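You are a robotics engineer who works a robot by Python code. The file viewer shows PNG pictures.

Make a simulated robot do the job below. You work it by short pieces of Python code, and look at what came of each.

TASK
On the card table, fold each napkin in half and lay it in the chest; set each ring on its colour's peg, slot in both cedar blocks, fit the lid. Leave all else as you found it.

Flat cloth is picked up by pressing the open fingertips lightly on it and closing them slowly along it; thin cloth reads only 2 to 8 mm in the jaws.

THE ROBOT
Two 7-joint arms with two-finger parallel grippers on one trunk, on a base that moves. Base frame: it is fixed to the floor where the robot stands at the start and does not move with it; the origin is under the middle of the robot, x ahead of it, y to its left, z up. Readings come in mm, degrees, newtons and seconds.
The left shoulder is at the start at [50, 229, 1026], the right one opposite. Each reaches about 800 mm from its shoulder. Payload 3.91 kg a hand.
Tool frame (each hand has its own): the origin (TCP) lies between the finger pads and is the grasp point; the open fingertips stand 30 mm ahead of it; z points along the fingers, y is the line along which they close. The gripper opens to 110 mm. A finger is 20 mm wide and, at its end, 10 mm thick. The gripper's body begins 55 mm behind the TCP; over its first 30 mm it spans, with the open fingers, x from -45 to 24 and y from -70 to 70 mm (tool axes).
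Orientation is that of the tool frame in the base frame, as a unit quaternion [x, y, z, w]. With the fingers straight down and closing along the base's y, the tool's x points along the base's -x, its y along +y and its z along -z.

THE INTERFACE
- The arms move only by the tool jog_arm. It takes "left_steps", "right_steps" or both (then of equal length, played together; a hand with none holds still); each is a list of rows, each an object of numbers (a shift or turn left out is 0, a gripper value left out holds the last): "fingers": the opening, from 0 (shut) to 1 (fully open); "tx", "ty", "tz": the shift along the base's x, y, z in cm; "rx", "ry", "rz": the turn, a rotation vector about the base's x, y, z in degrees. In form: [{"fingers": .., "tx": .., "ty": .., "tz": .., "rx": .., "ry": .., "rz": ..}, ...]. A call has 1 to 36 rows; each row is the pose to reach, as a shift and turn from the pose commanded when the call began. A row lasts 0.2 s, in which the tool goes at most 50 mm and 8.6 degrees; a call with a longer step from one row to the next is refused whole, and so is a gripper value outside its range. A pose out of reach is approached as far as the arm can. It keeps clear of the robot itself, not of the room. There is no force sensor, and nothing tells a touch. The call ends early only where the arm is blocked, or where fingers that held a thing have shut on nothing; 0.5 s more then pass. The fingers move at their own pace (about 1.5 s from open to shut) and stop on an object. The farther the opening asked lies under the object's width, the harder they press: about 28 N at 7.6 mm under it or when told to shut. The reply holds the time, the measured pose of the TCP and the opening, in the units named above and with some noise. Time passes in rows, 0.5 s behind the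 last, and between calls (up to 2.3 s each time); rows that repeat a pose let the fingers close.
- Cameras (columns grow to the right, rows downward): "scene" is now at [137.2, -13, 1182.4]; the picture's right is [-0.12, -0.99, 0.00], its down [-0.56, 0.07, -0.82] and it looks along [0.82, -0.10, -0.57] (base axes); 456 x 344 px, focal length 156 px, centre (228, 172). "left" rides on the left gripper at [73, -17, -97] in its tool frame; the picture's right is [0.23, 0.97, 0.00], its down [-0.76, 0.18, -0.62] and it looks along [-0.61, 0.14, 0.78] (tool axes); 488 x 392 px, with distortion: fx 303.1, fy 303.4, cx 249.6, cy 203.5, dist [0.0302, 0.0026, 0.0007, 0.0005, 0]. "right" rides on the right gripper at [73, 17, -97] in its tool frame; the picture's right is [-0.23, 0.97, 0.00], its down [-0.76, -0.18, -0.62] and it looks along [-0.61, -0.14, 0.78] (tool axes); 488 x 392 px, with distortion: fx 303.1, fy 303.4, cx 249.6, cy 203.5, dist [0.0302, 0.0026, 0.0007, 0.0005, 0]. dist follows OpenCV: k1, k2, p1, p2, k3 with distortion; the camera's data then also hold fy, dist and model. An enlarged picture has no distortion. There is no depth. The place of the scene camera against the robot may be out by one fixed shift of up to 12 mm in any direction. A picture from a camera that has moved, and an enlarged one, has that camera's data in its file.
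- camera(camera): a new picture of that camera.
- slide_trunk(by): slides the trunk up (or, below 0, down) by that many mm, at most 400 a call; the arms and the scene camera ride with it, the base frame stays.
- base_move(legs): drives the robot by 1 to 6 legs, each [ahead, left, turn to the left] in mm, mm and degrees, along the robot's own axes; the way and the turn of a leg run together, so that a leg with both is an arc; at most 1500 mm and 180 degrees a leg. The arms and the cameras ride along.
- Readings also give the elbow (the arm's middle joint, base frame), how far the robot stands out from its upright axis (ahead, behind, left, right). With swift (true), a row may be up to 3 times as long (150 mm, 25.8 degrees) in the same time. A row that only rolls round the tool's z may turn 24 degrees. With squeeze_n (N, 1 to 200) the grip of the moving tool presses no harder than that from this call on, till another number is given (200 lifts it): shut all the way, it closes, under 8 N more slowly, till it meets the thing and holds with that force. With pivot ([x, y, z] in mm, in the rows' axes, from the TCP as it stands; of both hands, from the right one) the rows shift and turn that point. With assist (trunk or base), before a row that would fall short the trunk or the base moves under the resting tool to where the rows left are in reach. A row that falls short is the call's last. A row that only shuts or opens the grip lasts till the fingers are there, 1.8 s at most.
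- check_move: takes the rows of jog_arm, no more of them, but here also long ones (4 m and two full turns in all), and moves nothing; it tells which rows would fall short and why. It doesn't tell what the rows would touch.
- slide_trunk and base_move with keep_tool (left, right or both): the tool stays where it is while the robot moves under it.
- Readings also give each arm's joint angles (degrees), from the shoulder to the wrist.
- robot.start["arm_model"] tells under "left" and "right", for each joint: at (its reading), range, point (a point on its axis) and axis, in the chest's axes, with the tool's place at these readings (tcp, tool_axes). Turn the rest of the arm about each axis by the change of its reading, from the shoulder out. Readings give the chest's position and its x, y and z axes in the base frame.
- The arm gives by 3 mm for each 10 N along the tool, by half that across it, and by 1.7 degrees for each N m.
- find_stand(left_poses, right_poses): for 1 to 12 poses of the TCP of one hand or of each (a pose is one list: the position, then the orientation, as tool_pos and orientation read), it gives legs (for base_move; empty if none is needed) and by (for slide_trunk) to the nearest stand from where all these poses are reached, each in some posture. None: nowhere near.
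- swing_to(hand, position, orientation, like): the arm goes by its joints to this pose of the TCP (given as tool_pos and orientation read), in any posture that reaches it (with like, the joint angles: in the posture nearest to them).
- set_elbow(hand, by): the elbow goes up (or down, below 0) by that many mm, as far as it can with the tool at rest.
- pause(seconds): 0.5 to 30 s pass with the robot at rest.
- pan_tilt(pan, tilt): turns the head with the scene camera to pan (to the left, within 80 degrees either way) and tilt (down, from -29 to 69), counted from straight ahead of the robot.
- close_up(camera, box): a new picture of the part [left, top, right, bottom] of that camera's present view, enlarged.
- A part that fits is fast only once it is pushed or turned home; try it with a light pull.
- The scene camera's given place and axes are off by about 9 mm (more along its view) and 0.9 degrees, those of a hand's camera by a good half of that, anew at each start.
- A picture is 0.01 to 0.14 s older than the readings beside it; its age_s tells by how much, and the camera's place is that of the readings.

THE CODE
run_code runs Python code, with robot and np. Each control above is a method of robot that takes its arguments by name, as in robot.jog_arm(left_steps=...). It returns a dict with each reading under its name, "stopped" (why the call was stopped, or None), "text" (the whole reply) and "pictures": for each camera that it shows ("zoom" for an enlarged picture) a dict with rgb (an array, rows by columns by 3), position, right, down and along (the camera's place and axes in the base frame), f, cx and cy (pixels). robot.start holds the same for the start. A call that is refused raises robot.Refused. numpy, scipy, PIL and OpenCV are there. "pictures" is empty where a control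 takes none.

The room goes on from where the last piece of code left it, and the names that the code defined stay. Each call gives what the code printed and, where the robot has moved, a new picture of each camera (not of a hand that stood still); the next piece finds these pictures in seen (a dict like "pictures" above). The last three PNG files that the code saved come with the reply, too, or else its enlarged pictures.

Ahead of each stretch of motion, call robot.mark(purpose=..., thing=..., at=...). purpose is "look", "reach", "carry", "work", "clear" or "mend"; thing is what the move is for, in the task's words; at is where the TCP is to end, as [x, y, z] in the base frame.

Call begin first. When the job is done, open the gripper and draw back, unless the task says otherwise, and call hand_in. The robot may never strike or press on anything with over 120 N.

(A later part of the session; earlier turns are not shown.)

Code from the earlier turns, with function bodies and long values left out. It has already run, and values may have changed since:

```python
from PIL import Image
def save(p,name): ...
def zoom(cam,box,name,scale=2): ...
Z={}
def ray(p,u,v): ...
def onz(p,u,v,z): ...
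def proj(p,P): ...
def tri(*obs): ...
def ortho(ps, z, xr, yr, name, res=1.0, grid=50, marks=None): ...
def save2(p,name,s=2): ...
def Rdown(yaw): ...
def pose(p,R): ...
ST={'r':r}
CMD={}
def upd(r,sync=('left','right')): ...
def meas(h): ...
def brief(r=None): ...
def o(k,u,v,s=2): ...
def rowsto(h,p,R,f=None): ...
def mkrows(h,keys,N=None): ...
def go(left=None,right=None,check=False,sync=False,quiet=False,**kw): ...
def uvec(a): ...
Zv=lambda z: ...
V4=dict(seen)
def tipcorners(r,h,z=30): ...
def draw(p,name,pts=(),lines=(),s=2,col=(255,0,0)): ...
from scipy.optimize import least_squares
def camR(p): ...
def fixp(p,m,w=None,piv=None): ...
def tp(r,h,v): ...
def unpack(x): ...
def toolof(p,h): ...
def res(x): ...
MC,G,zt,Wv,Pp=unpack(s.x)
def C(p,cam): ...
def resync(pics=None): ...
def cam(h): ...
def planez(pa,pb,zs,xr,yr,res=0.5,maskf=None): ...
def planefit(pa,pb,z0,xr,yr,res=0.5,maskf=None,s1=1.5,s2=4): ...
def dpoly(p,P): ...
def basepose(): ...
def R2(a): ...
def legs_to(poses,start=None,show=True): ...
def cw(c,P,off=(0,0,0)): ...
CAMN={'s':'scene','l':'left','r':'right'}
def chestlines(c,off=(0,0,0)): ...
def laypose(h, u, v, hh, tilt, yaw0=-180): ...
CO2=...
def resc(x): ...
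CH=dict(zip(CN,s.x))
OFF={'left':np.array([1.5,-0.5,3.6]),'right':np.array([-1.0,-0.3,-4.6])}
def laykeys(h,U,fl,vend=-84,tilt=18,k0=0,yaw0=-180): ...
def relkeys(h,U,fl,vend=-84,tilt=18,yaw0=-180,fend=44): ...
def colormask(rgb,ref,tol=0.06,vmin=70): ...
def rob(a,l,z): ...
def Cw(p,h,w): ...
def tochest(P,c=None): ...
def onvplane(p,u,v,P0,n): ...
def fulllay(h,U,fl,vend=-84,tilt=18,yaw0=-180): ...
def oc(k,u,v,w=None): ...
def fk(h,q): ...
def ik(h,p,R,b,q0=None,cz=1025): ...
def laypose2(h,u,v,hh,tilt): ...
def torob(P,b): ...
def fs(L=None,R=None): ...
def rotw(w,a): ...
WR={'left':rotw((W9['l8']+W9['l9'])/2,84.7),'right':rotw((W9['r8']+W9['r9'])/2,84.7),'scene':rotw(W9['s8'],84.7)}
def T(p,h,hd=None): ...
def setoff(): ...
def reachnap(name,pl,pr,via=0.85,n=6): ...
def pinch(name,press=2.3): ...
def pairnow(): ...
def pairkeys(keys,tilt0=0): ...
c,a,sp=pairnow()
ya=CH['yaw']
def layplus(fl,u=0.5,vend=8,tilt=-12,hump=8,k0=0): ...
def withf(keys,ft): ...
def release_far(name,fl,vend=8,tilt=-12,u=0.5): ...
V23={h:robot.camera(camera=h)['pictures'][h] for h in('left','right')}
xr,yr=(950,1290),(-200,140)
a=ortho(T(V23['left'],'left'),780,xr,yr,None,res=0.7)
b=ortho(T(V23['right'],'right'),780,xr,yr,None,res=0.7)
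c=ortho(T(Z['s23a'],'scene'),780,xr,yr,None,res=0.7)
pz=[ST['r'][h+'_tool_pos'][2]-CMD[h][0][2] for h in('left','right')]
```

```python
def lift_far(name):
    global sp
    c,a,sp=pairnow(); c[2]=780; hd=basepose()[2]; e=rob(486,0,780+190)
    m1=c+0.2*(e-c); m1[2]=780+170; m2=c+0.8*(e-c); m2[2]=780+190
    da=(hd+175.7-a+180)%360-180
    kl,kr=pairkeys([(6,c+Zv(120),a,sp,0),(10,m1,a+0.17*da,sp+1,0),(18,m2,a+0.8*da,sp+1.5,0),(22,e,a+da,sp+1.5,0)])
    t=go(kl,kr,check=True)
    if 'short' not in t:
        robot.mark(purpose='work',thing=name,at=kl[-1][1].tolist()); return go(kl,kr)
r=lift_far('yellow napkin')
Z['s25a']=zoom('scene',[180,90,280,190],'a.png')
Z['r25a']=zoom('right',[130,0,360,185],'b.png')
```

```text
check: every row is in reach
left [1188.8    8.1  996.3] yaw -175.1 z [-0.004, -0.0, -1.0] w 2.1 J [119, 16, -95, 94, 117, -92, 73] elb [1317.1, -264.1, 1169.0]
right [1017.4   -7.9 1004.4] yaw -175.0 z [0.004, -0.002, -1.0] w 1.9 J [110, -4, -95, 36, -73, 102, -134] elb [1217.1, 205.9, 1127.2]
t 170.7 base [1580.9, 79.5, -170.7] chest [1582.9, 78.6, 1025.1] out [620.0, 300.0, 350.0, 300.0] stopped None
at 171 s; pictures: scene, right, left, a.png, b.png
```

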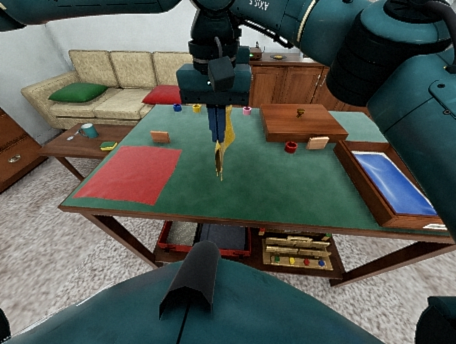

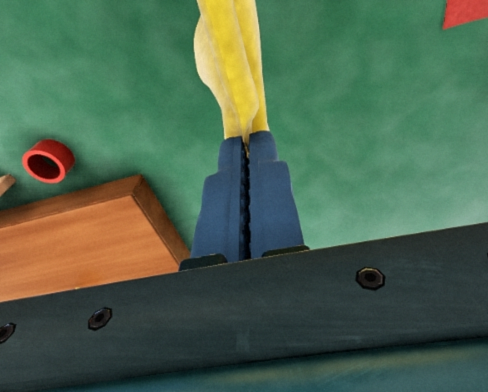

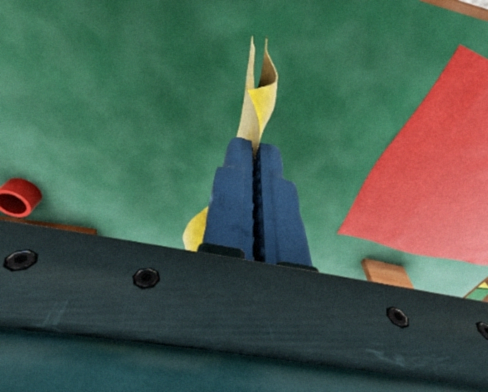

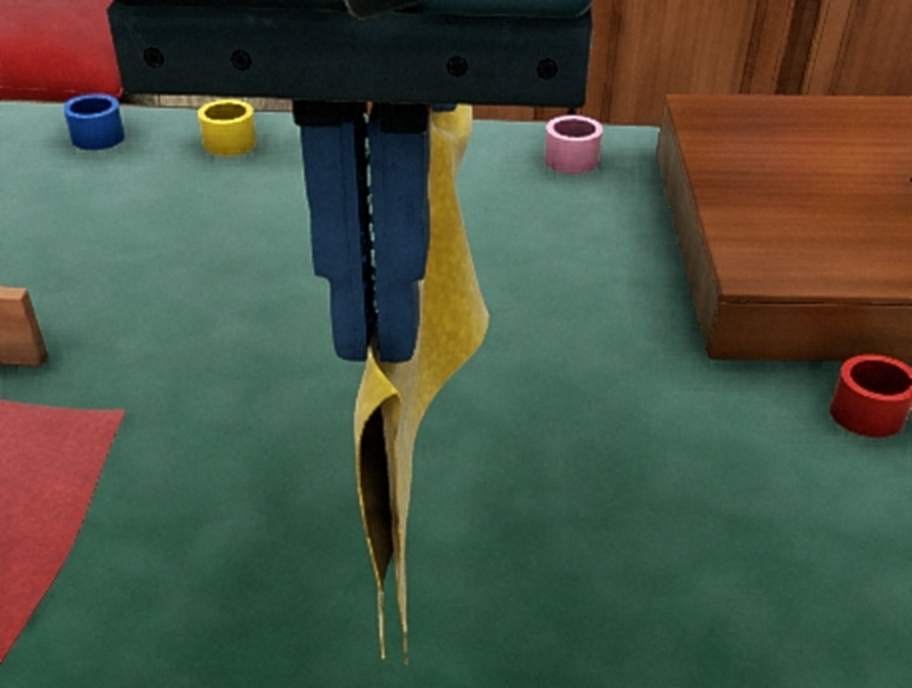

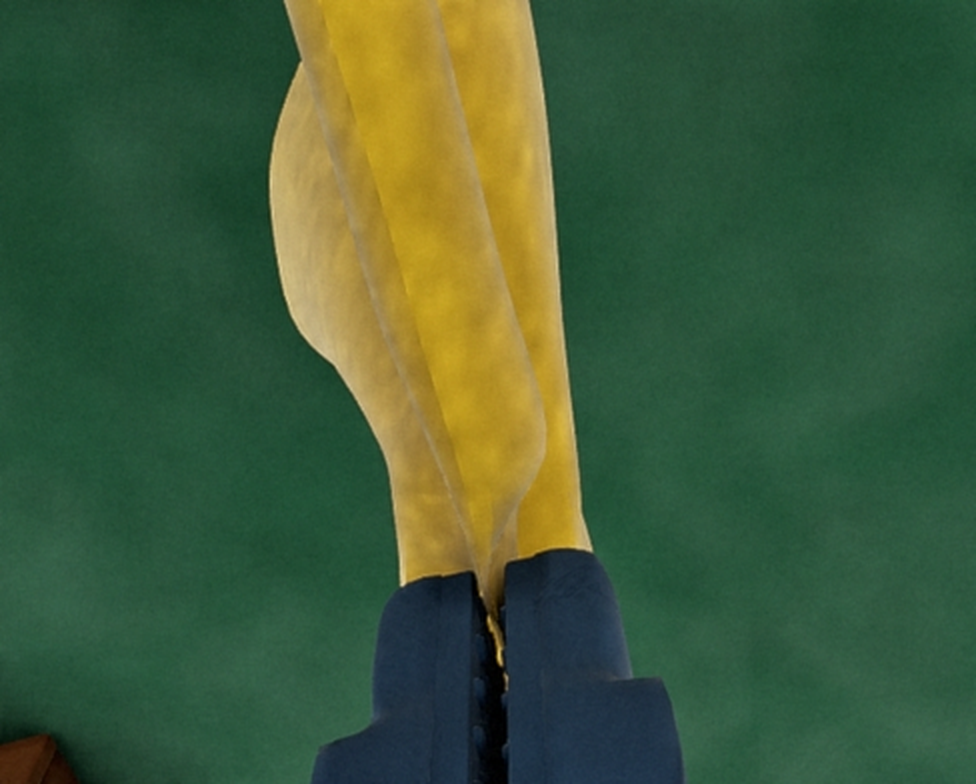

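```python
robot.mark(purpose='carry',thing='yellow napkin',at=[1150,470,996])
r=upd(robot.base_move(legs=legs_to([(1546,520,-171)]))); brief(); setoff()
V26={h:robot.camera(camera=h)['pictures'][h] for h in('left','right')}; resync(V26)
c,a,sp_=pairnow(); print(tochest(c),a,sp_)
Z['s26a']=zoom('scene',[150,90,330,226],'a.png')
draw(T(V26['left'],'left'),'b.png',lines=chestlines(CH),col=(0,255,255))
draw(T(V26['right'],'right'),'c.png',lines=chestlines(CH),col=(0,255,255))
```

```text
legs [[-33.7, -441.7, -0.3]] clear(table,coffee) [(307, 1052)]
left [1153.1  445.1  996.8] yaw -175.4 z [-0.006, 0.002, -1.0] w 2.1 J [118, 16, -94, 94, 117, -92, 73] elb [1280.2, 173.2, 1169.0]
right [ 982.   429.3 1004.5] yaw -175.3 z [0.002, -0.002, -1.0] w 1.9 J [110, -4, -95, 36, -73, 102, -134] elb [1182.1, 642.8, 1127.0]
t 175.5 base [1544.3, 514.7, -171.0] chest [1547.4, 513.1, 1025.1] out [620.0, 300.0, 350.0, 300.0] stopped None
[   0.8 -110.8  189.9] 4.935091985602682 170.88536337323325
at 176 s; pictures: scene, right, left, a.png, b.png, c.png
```

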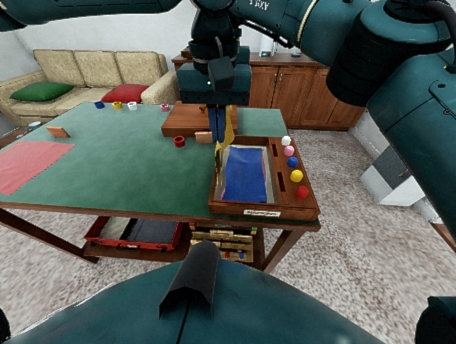

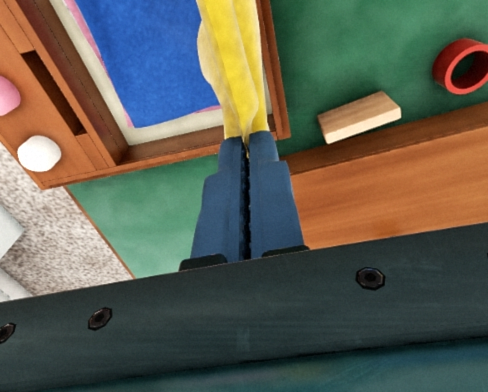

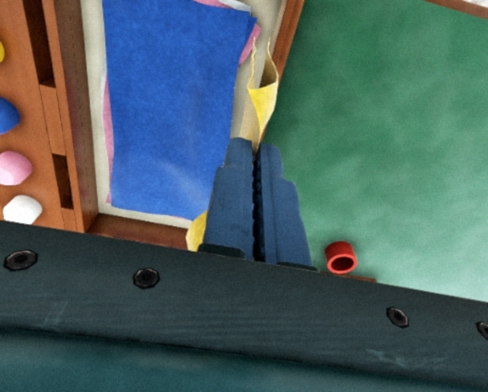

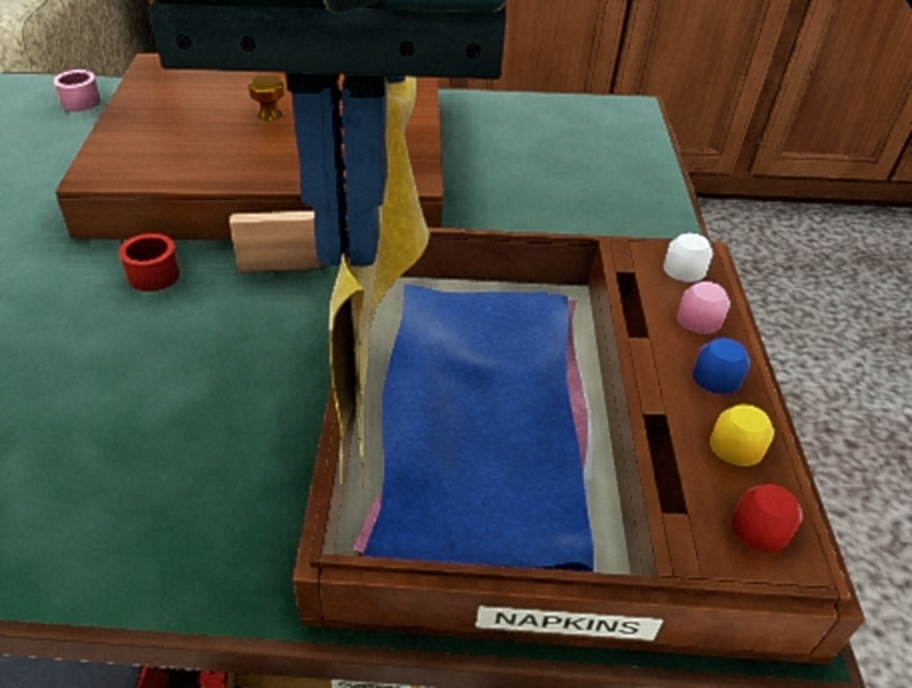

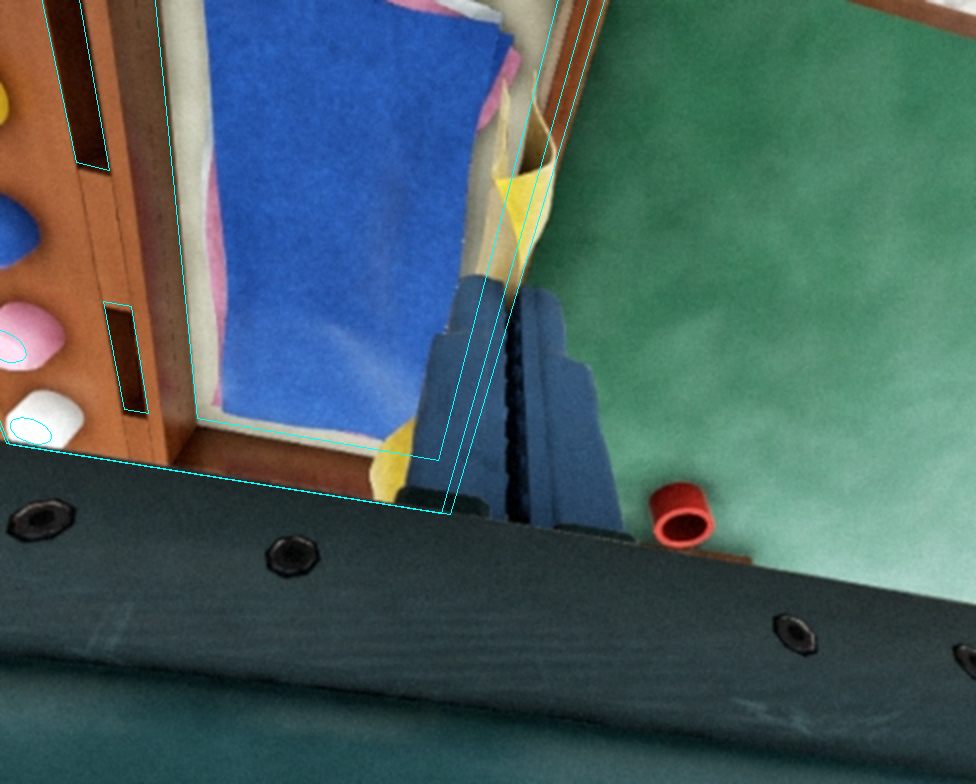

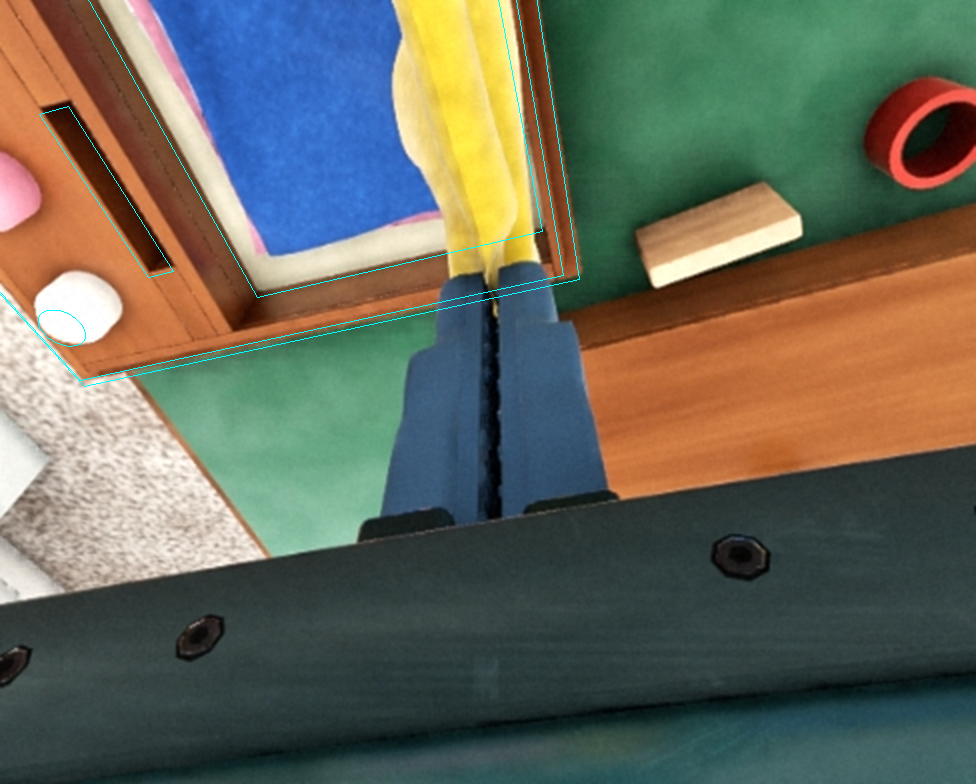

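```python
def layplus2(fl,u=0.0,vend=9,tilt=-12,hump=6):
    pts=[(3,-110,128+hump,0),(5,-104,111+hump,0.),(7,-83,93+hump,.25),(9,-54,70+hump*.8,.5),(11,-24,44+hump*.5,.75),(13,vend-11,21,.95),(15,vend,4,1)]
    return [(k,cw(CH,[u,v,fl+hh])[0],ya,sp+1.5,tilt*t) for k,v,hh,t in pts]
kl,kr=pairkeys(layplus2(24))
t=go(kl,kr,check=True)
if 'short' not in t:
    robot.mark(purpose='carry',thing='yellow napkin',at=kl[-1][1].tolist())
    r=go(kl,kr)
    Z['s27a']=zoom('scene',[180,110,320,226],'a.png')
```

```text
check: every row is in reach
left [1143.   570.8  833.8] yaw -175.3 z [0.011, -0.209, -0.978] w 2.1 J [105, -16, -108, 73, 108, -86, 80] elb [1235.9, 334.9, 1094.0]
right [970.3 555.4 841.8] yaw -175.4 z [0.016, -0.202, -0.979] w 1.9 J [94, 29, -96, 73, -78, 79, -133] elb [1165.0, 820.0, 1041.0]
t 180.0 base [1544.3, 514.9, -171.0] chest [1547.3, 513.4, 1024.8] out [610.0, 300.0, 300.0, 430.0] stopped None
at 180 s; pictures: scene, right, left, a.png
```

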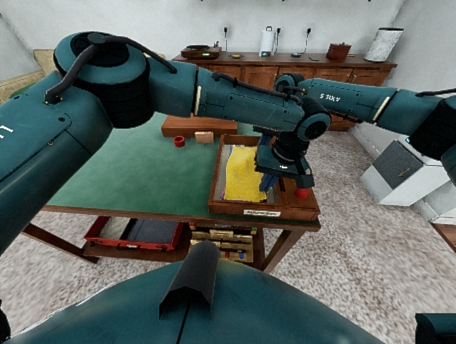

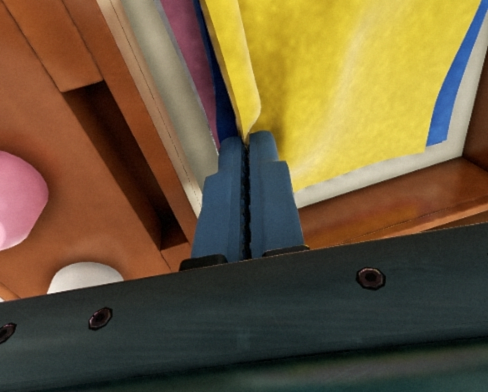

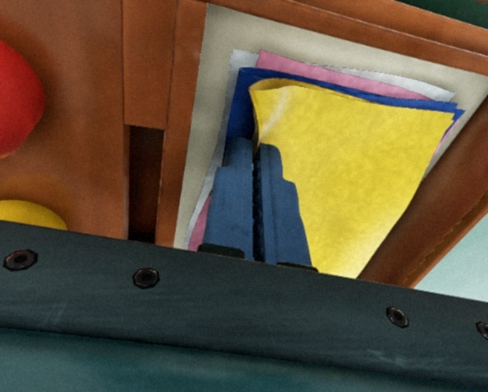

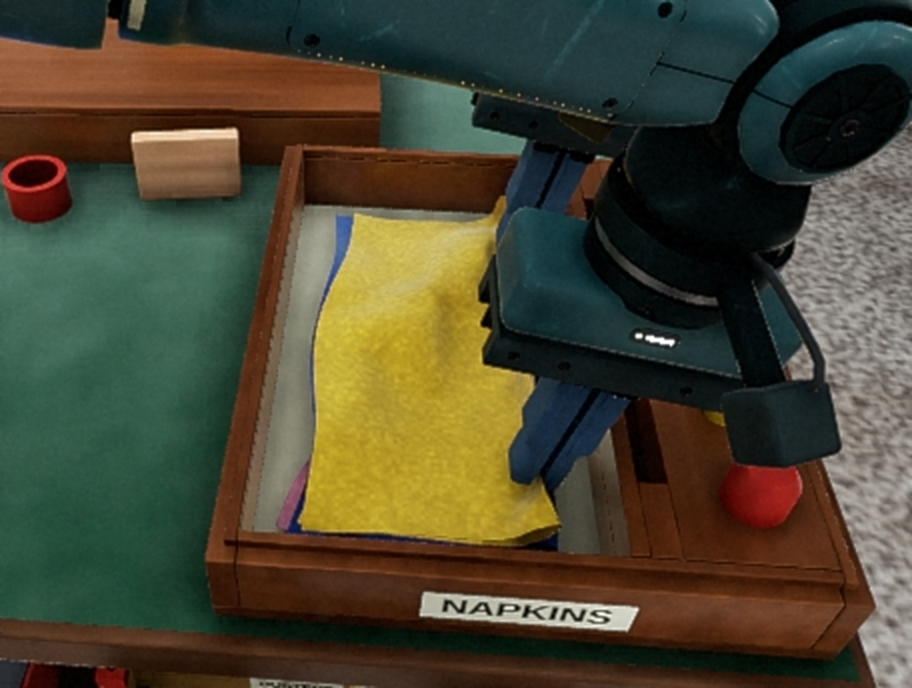

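```python
r=release_far('yellow napkin',24,vend=9,u=0)
Z['s28a']=zoom('scene',[180,110,320,226],'a.png')
Z['r28a']=zoom('right',[60,0,488,344],'b.png')
```

```text
check: every row is in reach
left [1121.1  360.3  971.7] yaw 99.1 z [0.001, 0.004, -1.0] w 43.6 J [107, 27, -87, 95, 106, -99, -21] elb [1285.0, 114.0, 1107.9]
right [1092.9  527.7  979.7] yaw 99.0 z [-0.0, 0.003, -1.0] w 43.9 J [118, 26, -100, 94, -65, 91, -25] elb [1191.9, 811.0, 1157.2]
t 185.1 base [1544.3, 514.9, -171.0] chest [1547.4, 513.7, 1026.0] out [500.0, 300.0, 420.0, 410.0] stopped None
at 185 s; pictures: scene, right, left, a.png, b.png
```

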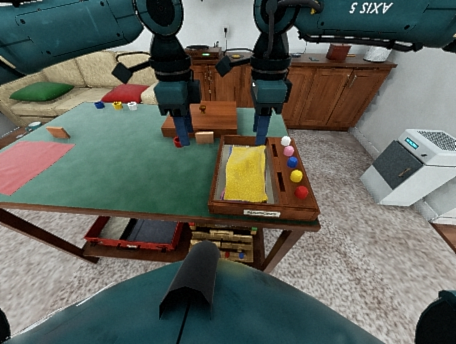

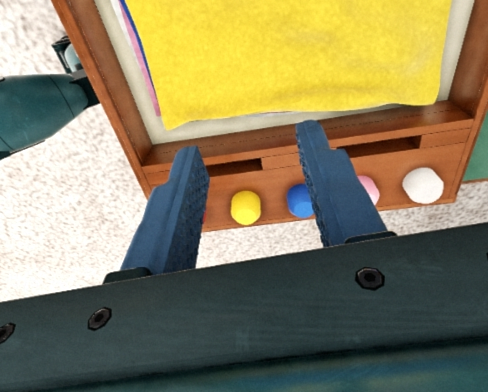

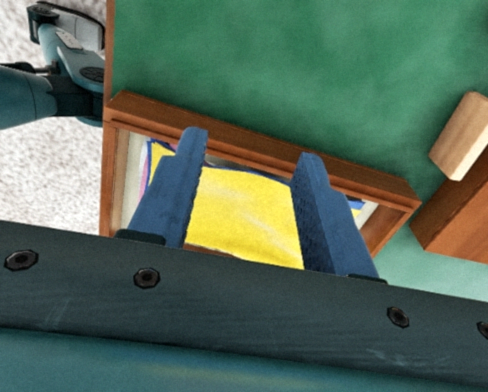

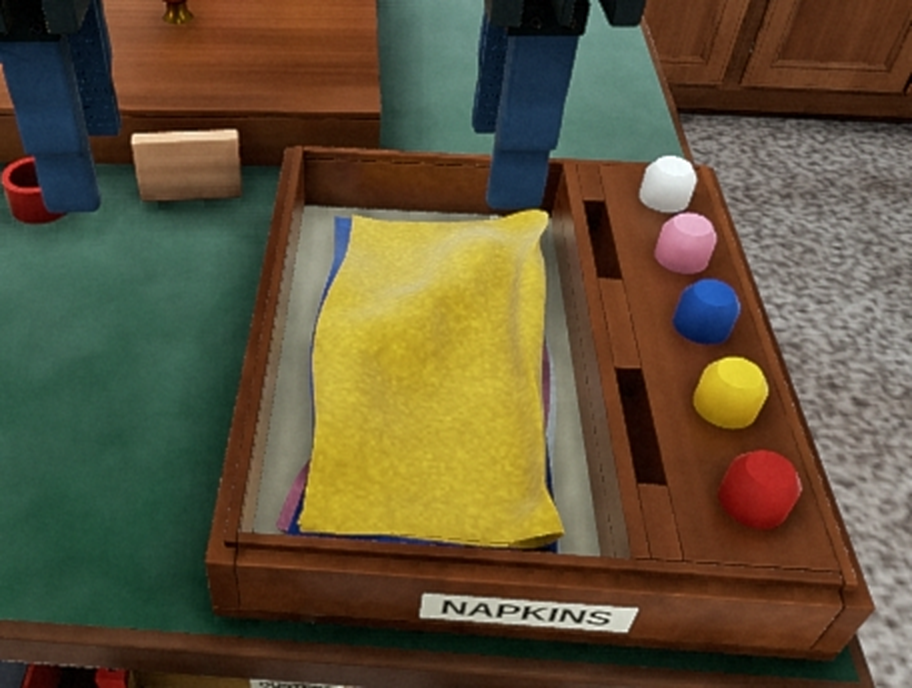

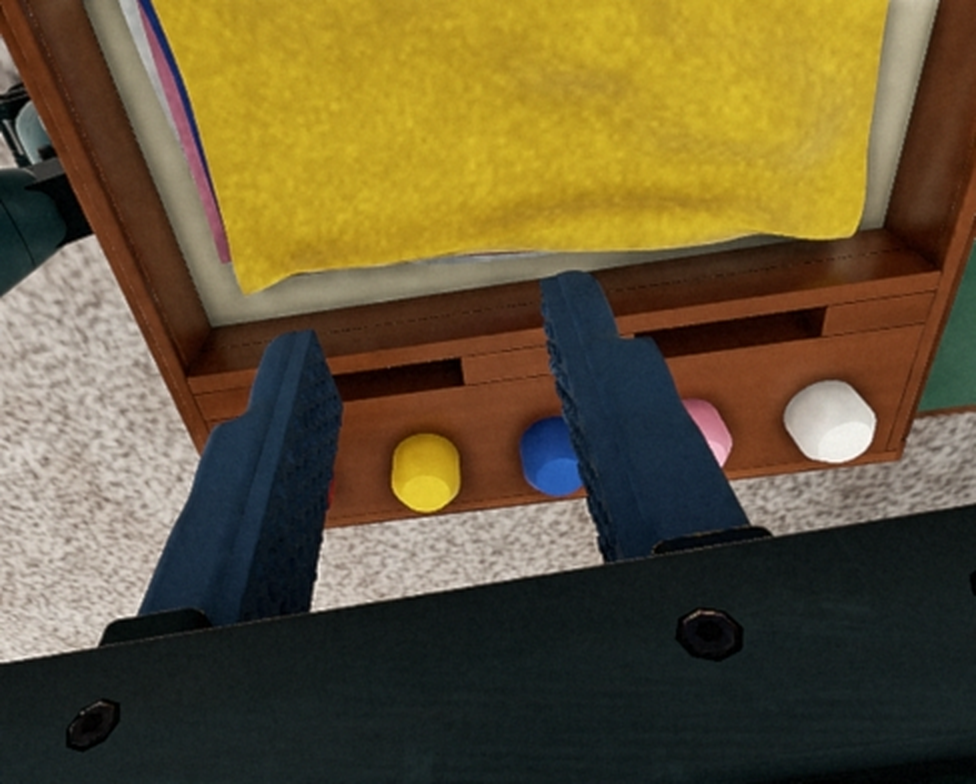

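```python
SO=[c for c in CO2 if c[0]=='s8a']+[('s28a',584,200,'-us1,vs0,hsh'),('s28a',606,201,'-us1,vs1,hsh'),('s28a',597,278,'-us0,vs0,hsh'),('s28a',623,279,'-us0,vs1,hsh'),('s28a',613,367,'us0,vs0,hsh'),('s28a',641,368,'us0,vs1,hsh'),('s28a',635,484,'us1,vs0,hsh'),('s28a',666,485,'us1,vs1,hsh'),('s28a',206,557,'L,-W,hs'),('s28a',874,606,'L,W,hs'),('s28a',213,610,'L,-W,0'),('s28a',836,656,'L,W,0'),('s28a',303,205,'-Lb,vB,hf')]
EX=[(o('s3a',197,136),(938,81.5,780)),(o('s12a',0,0),None)]
def rs(x):
    e=[]
    for k,u,v,ex in SO:
        p,u,v=o(k,u,v); q=fixp(p,x[:6],x[6:9]); X=cw(CH,eval(ex,{},dict(CH)))[0]; e+=list((proj(q,X)[0]-[u,v])/p['f']*np.linalg.norm(X-q['position'])/0.6)
    for h,uv in(('left',(176,272)),('right',(678,295))):
        t,R=toolof(V4[h],h); X=t+R.apply([0,-26,30])+rotw(WR[h],3.4)[:3]; p,u,v=o('s4a',*uv); e+=list((proj(fixp(p,x[:6],x[6:9]),X)[0]-[u,v])/p['f']*500/1.)
    return np.r_[e,x[:3]/6,x[3:6]/0.6,x[6:9]/7]
s=least_squares(rs,np.zeros(9),loss='soft_l1'); SC=s.x; print(np.round(SC,2).tolist(),np.round(s.fun,1))
def T(p,h,hd=None):
    if h=='scene': return fixp(p,SC[:6],SC[6:9])
    hd=basepose()[2] if hd is None else hd
    return fixp(p,MC[h],rotw(WR[h],hd),toolof(p,h)[0])
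def ot(k,u,v,hd=None):
    p,u,v=o(k,u,v); return (T(p,CAMN[k[0]],hd),u,v)
for a,b in[((564,536),(247,293)),((546,212),(853,235))]:
    X,e=tri(ot('s28a',*a),ot('r28a',*b)); print(tochest(X),e)
X,e=tri(ot('s28a',300,528),(T(seen['left'],'left'),150,141)); print(tochest(X),e)
robot.mark(purpose='reach',thing='red napkin',at=[1147,-390,806])
r=upd(robot.base_move(legs=legs_to([(1610,-215,-171)]))); brief(); setoff()
V29={h:robot.camera(camera=h)['pictures'][h] for h in('left','right')}
xr,yr=(970,1310),(-480,-140)
Z['s29a']=zoom('scene',[140,110,310,238],'x.png')
a=ortho(T(V29['left'],'left'),780,xr,yr,None,res=0.7); b=ortho(T(V29['right'],'right'),780,xr,yr,None,res=0.7); c=ortho(T(Z['s29a'],'scene'),780,xr,yr,None,res=0.7)
Image.fromarray(np.hstack([a,b,c])).save('a.png')
```

```text
[10.68, 0.64, -1.56, -0.36, -0.08, -0.16, 3.43, 4.05, 0.82] [-1.  -0.7 -0.9 -0.3 -0.3  0.5  0.4 -0.1  0.9  0.9 -0.4  0.5 -0.7  0.5  0.1 -0.1  0.5  0.8 -0.6  0.3 -0.   0.7  1.6  0.1  0.3  0.4  2.2 -0.1  1.4 -1.5 -0.
 -1.5  0.2 -0.8  0.  -0.8  0.2 -0.2 -0.5 -0.3  0.2 -0.4 -0.5 -0.5 -0.9 -0.4  1.  -0.7 -1.2 -0.4  1.5 -0.1 -0.   0.4  1.1 -0.9 -0.2 -0.2  0.1  4.5 -2.   3.3
  1.9  5.7 -7.4  5.4  4.3 -0.5 -1.4  0.3 -1.3 -1.1  1.8  0.1 -0.3 -0.6 -0.1 -0.3  0.5  0.6  0.1]
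[117.   20.1  24.2] [0.6, 0.6]
[-121.4   31.1   29.8] [0.1, 0.1]
[ 119.2 -100.9   18.9] [0.7, 0.7]
legs [[52.3, 729.5, -0.0]] clear(table,coffee) [(308, 939)]
left [1191.3 -379.7  971.4] yaw 99.8 z [0.001, 0.004, -1.0] w 43.6 J [107, 27, -87, 95, 106, -99, -21] elb [1356.9, -625.0, 1108.1]
right [1161.6 -213.   979.8] yaw 99.7 z [0.001, 0.004, -1.0] w 43.9 J [118, 26, -100, 94, -65, 91, -25] elb [1256.9, 71.0, 1157.1]
t 191.8 base [1613.2, -224.7, -170.5] chest [1616.3, -222.5, 1025.9] out [500.0, 300.0, 420.0, 410.0] stopped None
at 192 s; pictures: scene, right, left, x.png, a.png
```

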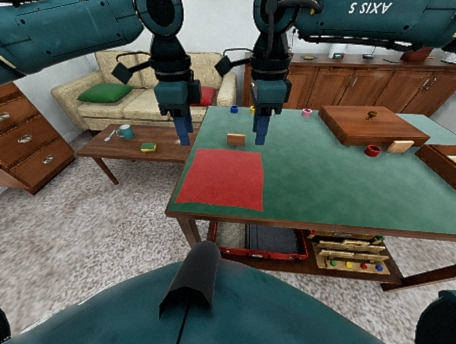

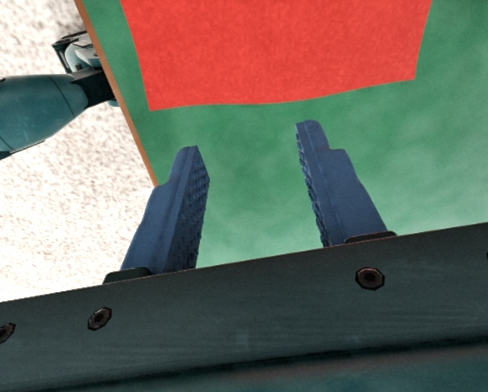

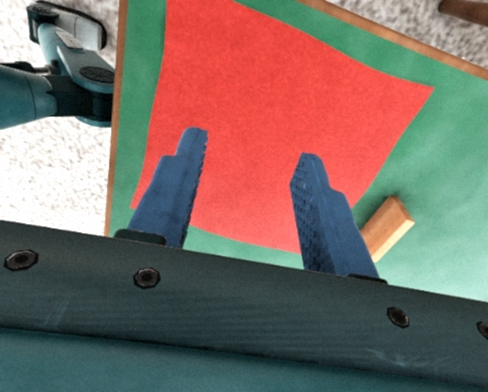

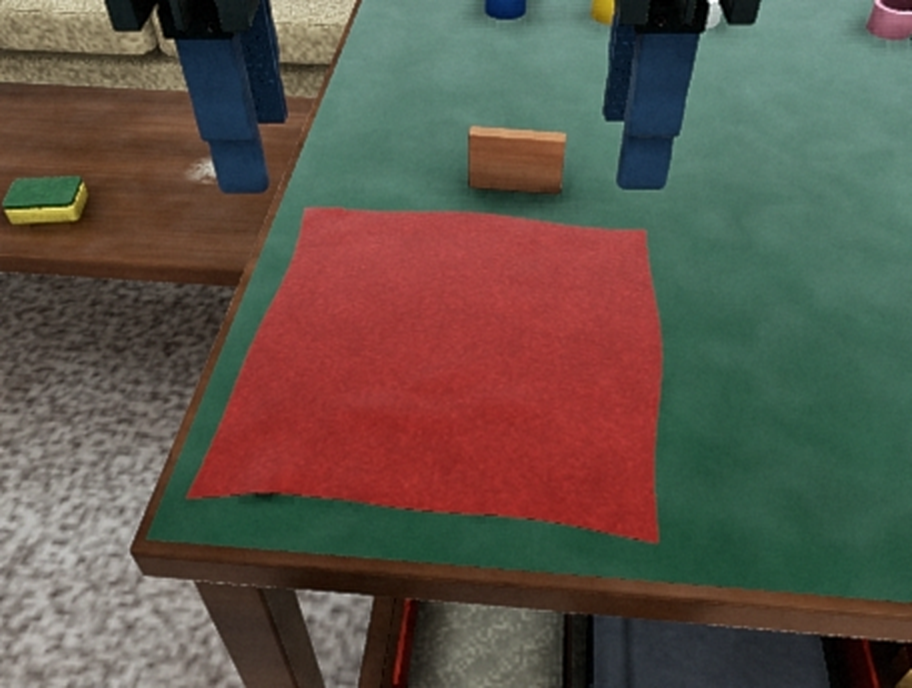

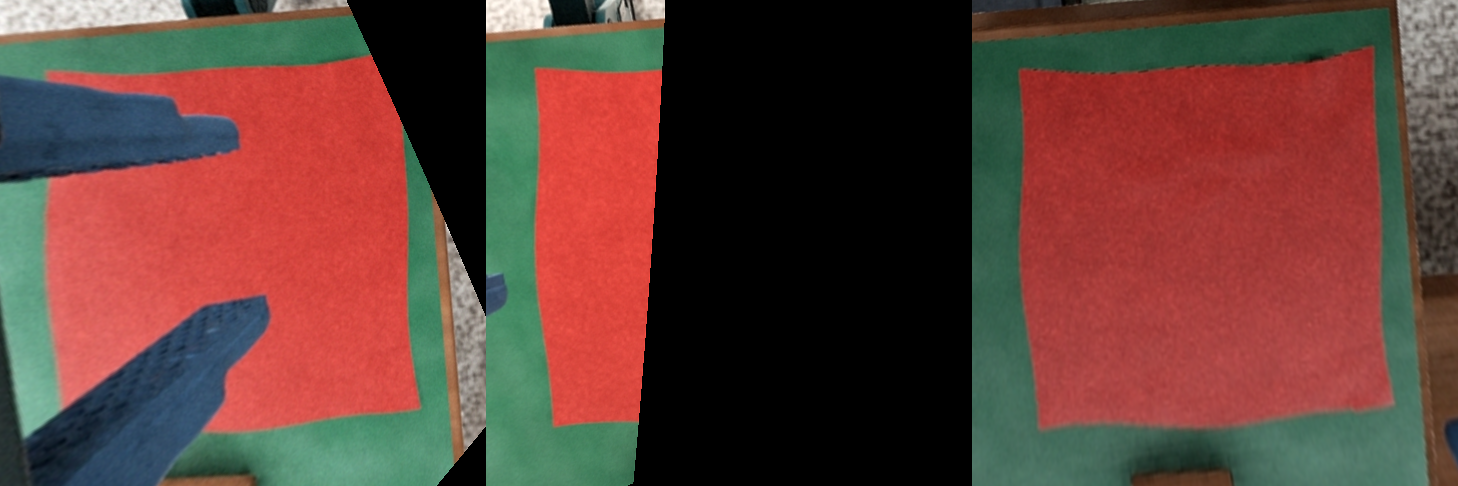

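```python
Z['s29b']=zoom('scene',[210,120,262,159],'b.png'); Z['l29b']=zoom('left',[330,175,450,271],'c.png'); HD29=basepose()[2]
resync(V29)
def reachnap(name,pl,pr,via=0.85,n=6):
    pl=np.r_[pl,0.]; pr=np.r_[pr,0.]; d=pl-pr; Rp=Rdown(np.degrees(np.arctan2(d[1],d[0]))+180); ks={}
    for h,p,ze in(('left',pl,808.2),('right',pr,806.7)):
        q=p-OFF[h]; s=CMD[h][0]; m=s+via*(q-s); m[2]=q[2]+890
        ks[h]=[(n,m,Rp,44),(n+3,q+Zv(835),Rp,None),(n+5,q+Zv(814),Rp,None),(n+7,q+Zv(ze),Rp,None)]
    t=go(ks['left'],ks['right'],check=True)
    if 'short' not in t:
        robot.mark(purpose='reach',thing=name,at=ks['left'][-1][1].tolist())
        r=go(ks['left'],ks['right'])
        print('press',[round(r[h+'_tool_pos'][2]-CMD[h][0][2],1) for h in('left','right')])
reachnap('red napkin',(1145.3,-385),(1137,-215),via=0.9,n=4)
pz=[ST['r'][h+'_tool_pos'][2]-CMD[h][0][2] for h in('left','right')]
if min(pz)>1.5:
    r=pinch('red napkin')
    Z['s30a']=zoom('scene',[160,120,290,218],'a.png')
```

```text
check: every row is in reach
left [1145.  -382.8  807.5] yaw 92.8 z [-0.004, 0.004, -1.0] w 43.5 J [90, 24, -96, 88, 90, -84, -33] elb [1336.9, -613.0, 1025.9]
right [1136.8 -214.8  814.2] yaw 92.9 z [-0.004, 0.001, -1.0] w 43.9 J [102, 25, -111, 94, -80, 74, -18] elb [1230.2, 59.9, 1082.0]
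t 194.2 base [1613.2, -224.5, -170.5] chest [1616.7, -221.7, 1025.9] out [550.0, 300.0, 400.0, 410.0] stopped None
press [np.float64(2.8), np.float64(3.0)]
left [1144.7 -382.5  807.3] yaw 93.0 z [-0.001, 0.001, -1.0] w 2.1 J [90, 24, -96, 88, 90, -84, -33] elb [1336.9, -612.0, 1024.9]
right [1137.  -215.5  814.3] yaw 92.9 z [-0.004, 0.001, -1.0] w 2.1 J [102, 25, -110, 94, -80, 74, -18] elb [1230.2, 59.0, 1081.1]
t 202.2 base [1613.2, -224.5, -170.5] chest [1616.6, -221.8, 1025.6] out [550.0, 300.0, 400.0, 410.0] stopped None
at 202 s; pictures: scene, right, left, b.png, c.png, a.png
```

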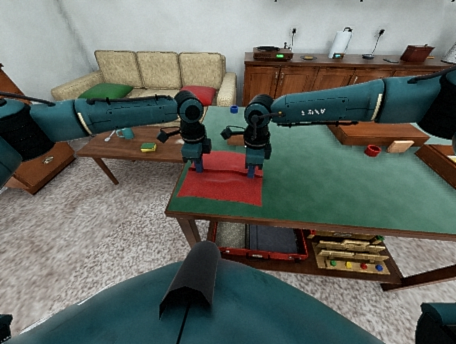

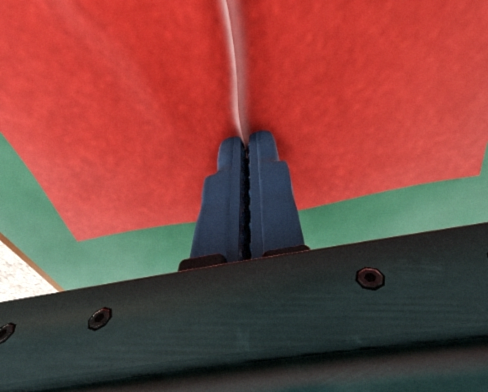

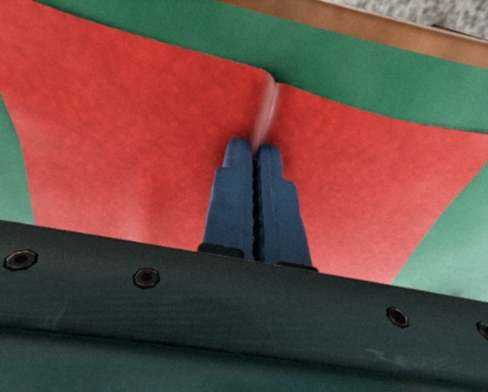

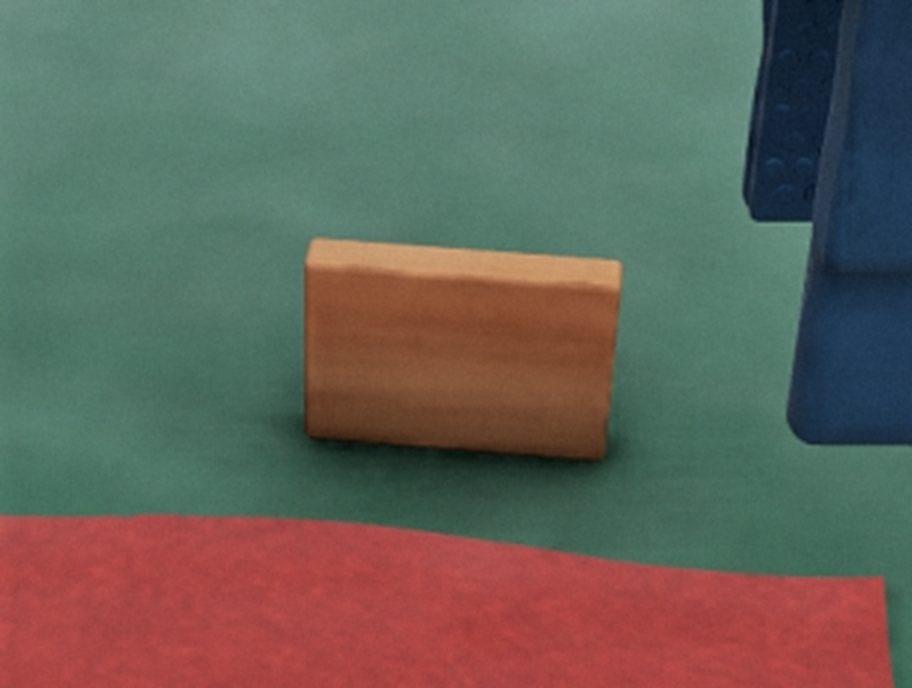

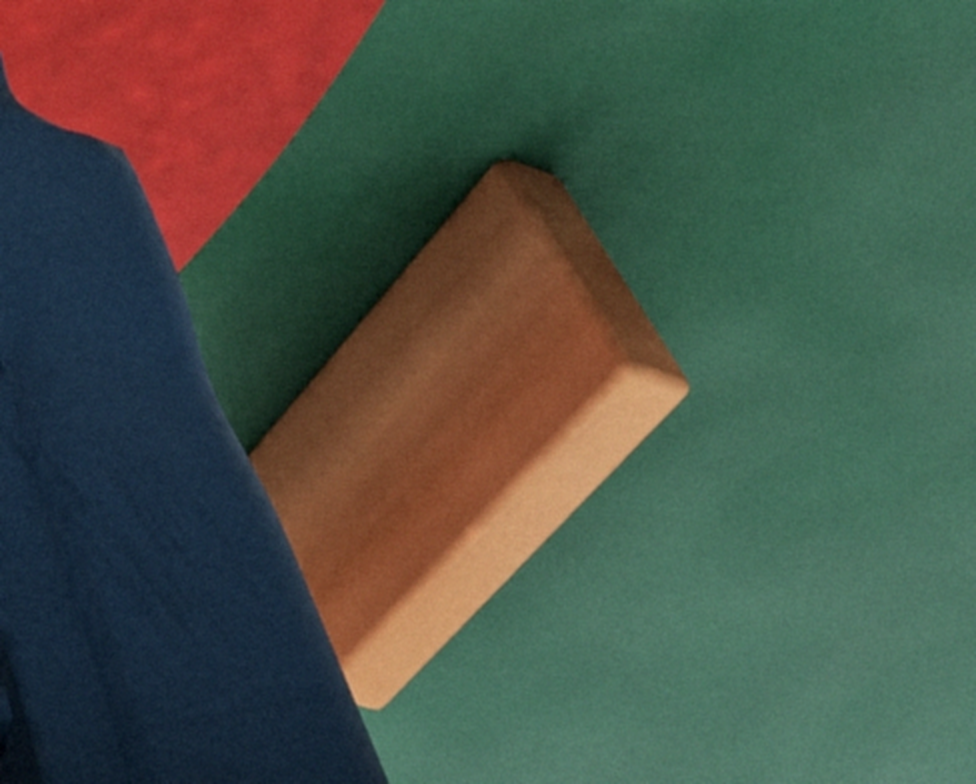

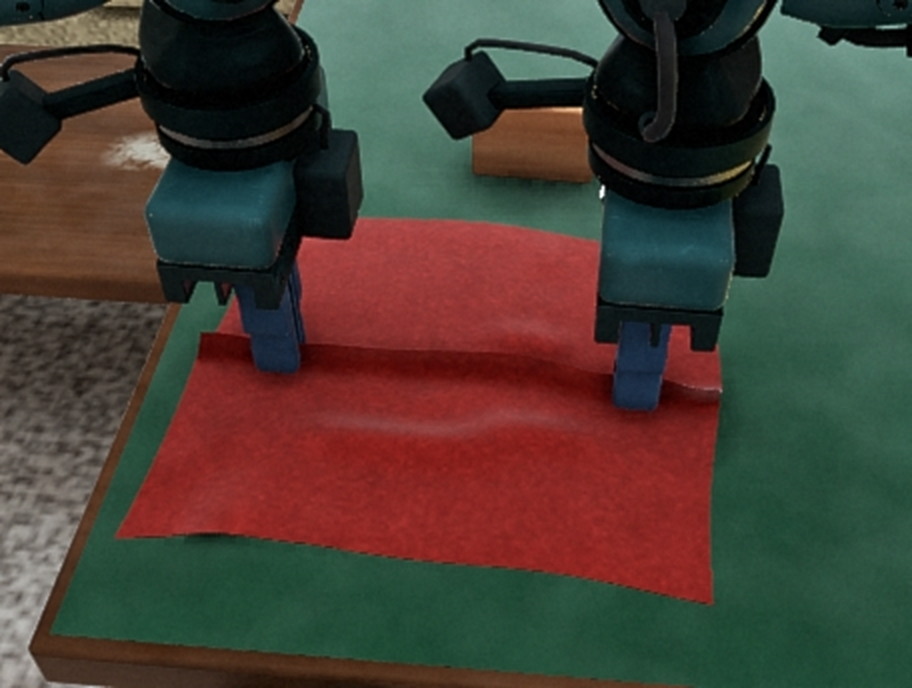

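```python
r=lift_far('red napkin')
if min(r['left_grip_width'],r['right_grip_width'])>1.2:
    robot.mark(purpose='carry',thing='red napkin',at=[1150,450,996])
    r=upd(robot.base_move(legs=legs_to([(1549,522,-171)]))); brief(); setoff()
    V31={h:robot.camera(camera=h)['pictures'][h] for h in('left','right')}; resync(V31)
    c,a,sp_=pairnow(); print(tochest(c),a,sp_)
    Z['s31a']=zoom('scene',[150,90,330,226],'a.png')
    draw(T(V31['left'],'left'),'b.png',lines=chestlines(CH),col=(0,255,255))
    draw(T(V31['right'],'right'),'c.png',lines=chestlines(CH),col=(0,255,255))
```

```text
check: every row is in reach
left [1222.8 -292.6  997.1] yaw -174.8 z [-0.002, -0.004, -1.0] w 2.1 J [116, 16, -92, 94, 116, -94, 74] elb [1347.0, -565.1, 1159.9]
right [1052.1 -310.6 1004.9] yaw -174.5 z [-0.002, 0.002, -1.0] w 1.9 J [109, -4, -93, 37, -75, 102, -134] elb [1248.1, -94.1, 1124.9]
t 207.1 base [1613.2, -224.5, -170.5] chest [1616.0, -222.0, 1025.9] out [620.0, 300.0, 350.0, 300.0] stopped None
legs [[-54.0, -745.1, -0.6]] clear(table,coffee) [(312, 943)]
left [1155.8  455.4  996.9] yaw -175.6 z [-0.002, -0.002, -1.0] w 2.1 J [116, 16, -92, 94, 115, -94, 74] elb [1276.9, 182.1, 1159.9]
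right [ 984.6  440.2 1004.4] yaw -175.3 z [-0.002, 0.002, -1.0] w 2.1 J [109, -4, -93, 37, -75, 102, -134] elb [1183.8, 654.9, 1124.9]
t 214.1 base [1549.8, 520.0, -170.8] chest [1550.2, 521.9, 1025.9] out [620.0, 300.0, 350.0, 300.0] stopped None
[   4.4 -100.1  190. ] 4.779169079260198 171.07185876014648
at 214 s; pictures: scene, right, left, a.png, b.png, c.png
```

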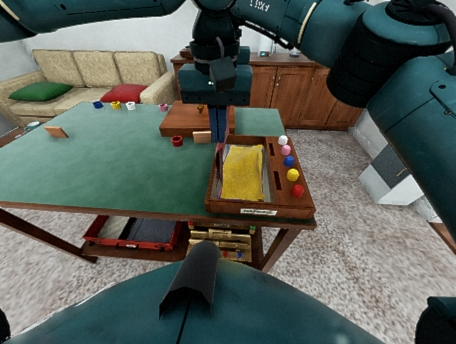

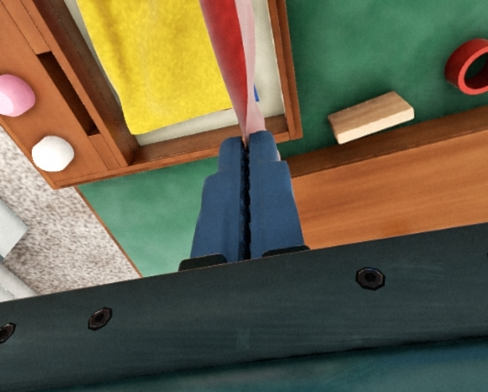

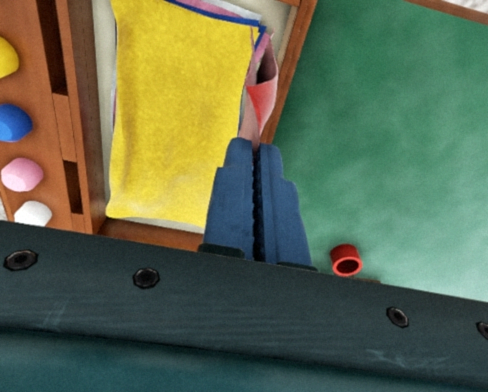

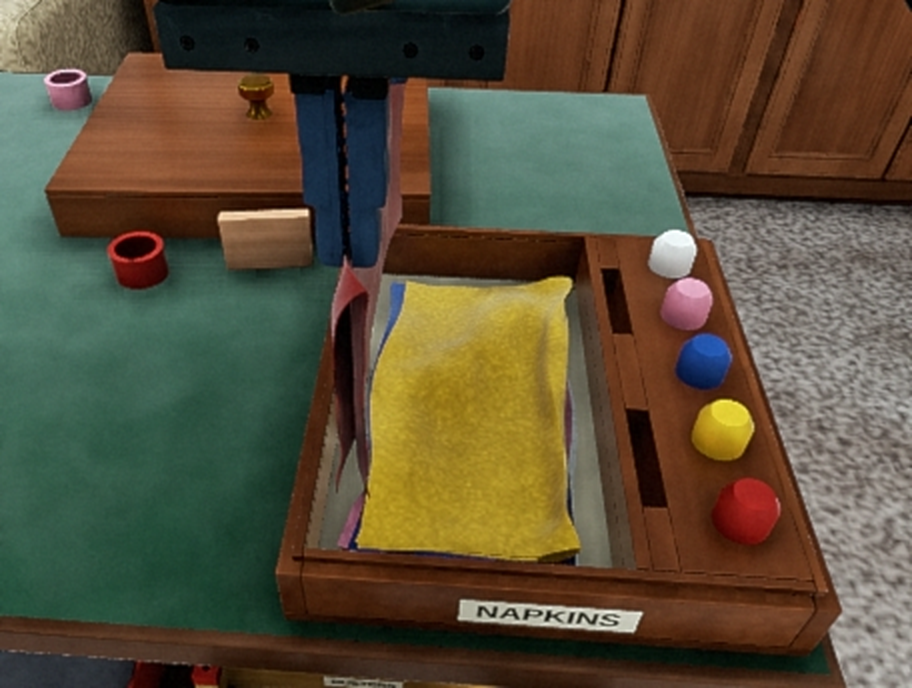

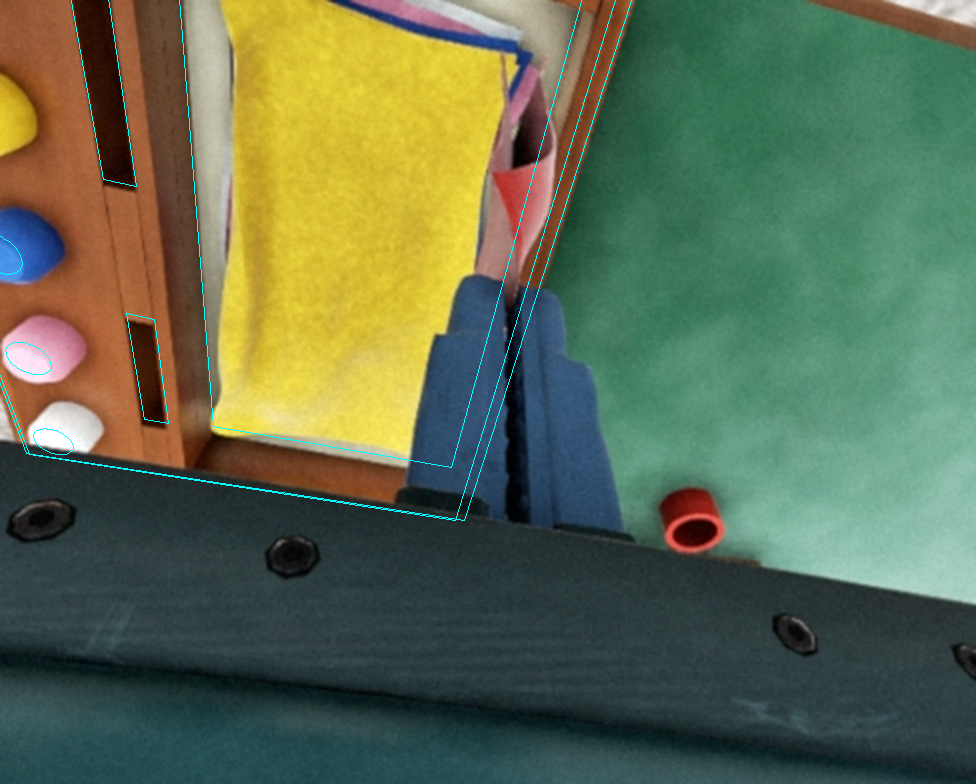

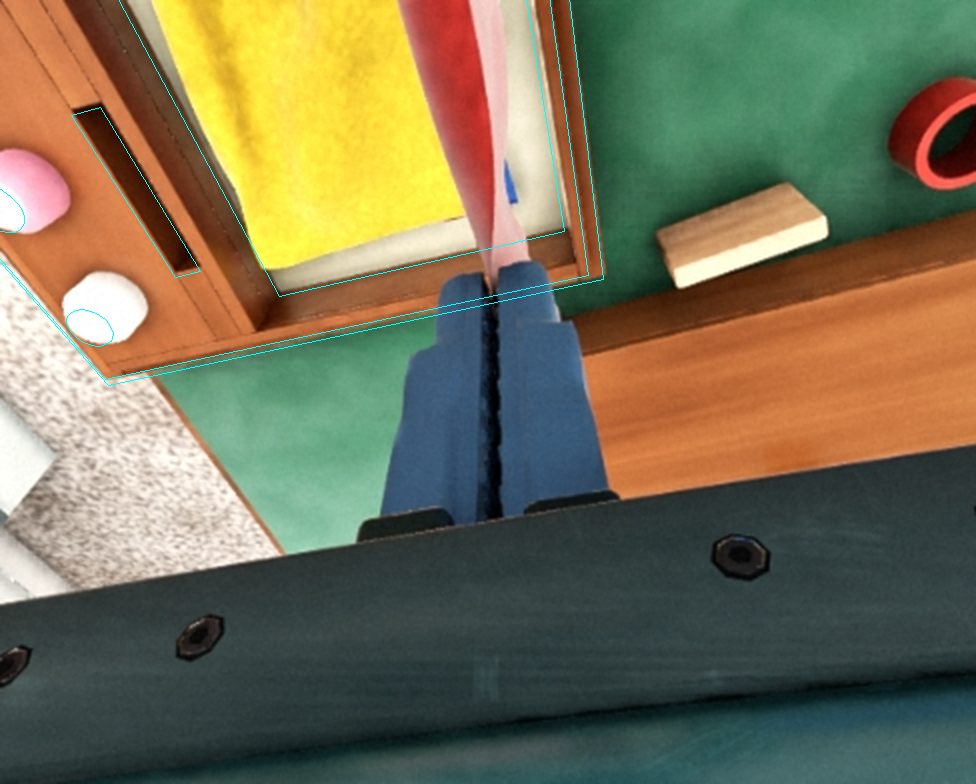

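```python
kl,kr=pairkeys(layplus2(32,u=1.0,vend=8,hump=0))
t=go(kl,kr,check=True)
if 'short' not in t:
    robot.mark(purpose='carry',thing='red napkin',at=kl[-1][1].tolist())
    r=go(kl,kr)
    Z['s32a']=zoom('scene',[180,110,320,226],'a.png')
```

```text
check: every row is in reach
left [1143.1  569.2  842.4] yaw -175.2 z [0.015, -0.202, -0.979] w 1.9 J [103, -12, -104, 75, 104, -89, 80] elb [1234.0, 328.0, 1087.1]
right [971.1 554.5 849.6] yaw -175.4 z [0.02, -0.202, -0.979] w 1.9 J [93, 27, -93, 71, -79, 80, -133] elb [1165.2, 820.0, 1040.0]
t 218.3 base [1549.8, 520.2, -170.8] chest [1550.2, 522.2, 1026.7] out [610.0, 300.0, 300.0, 420.0] stopped None
at 218 s; pictures: scene, right, left, a.png
```

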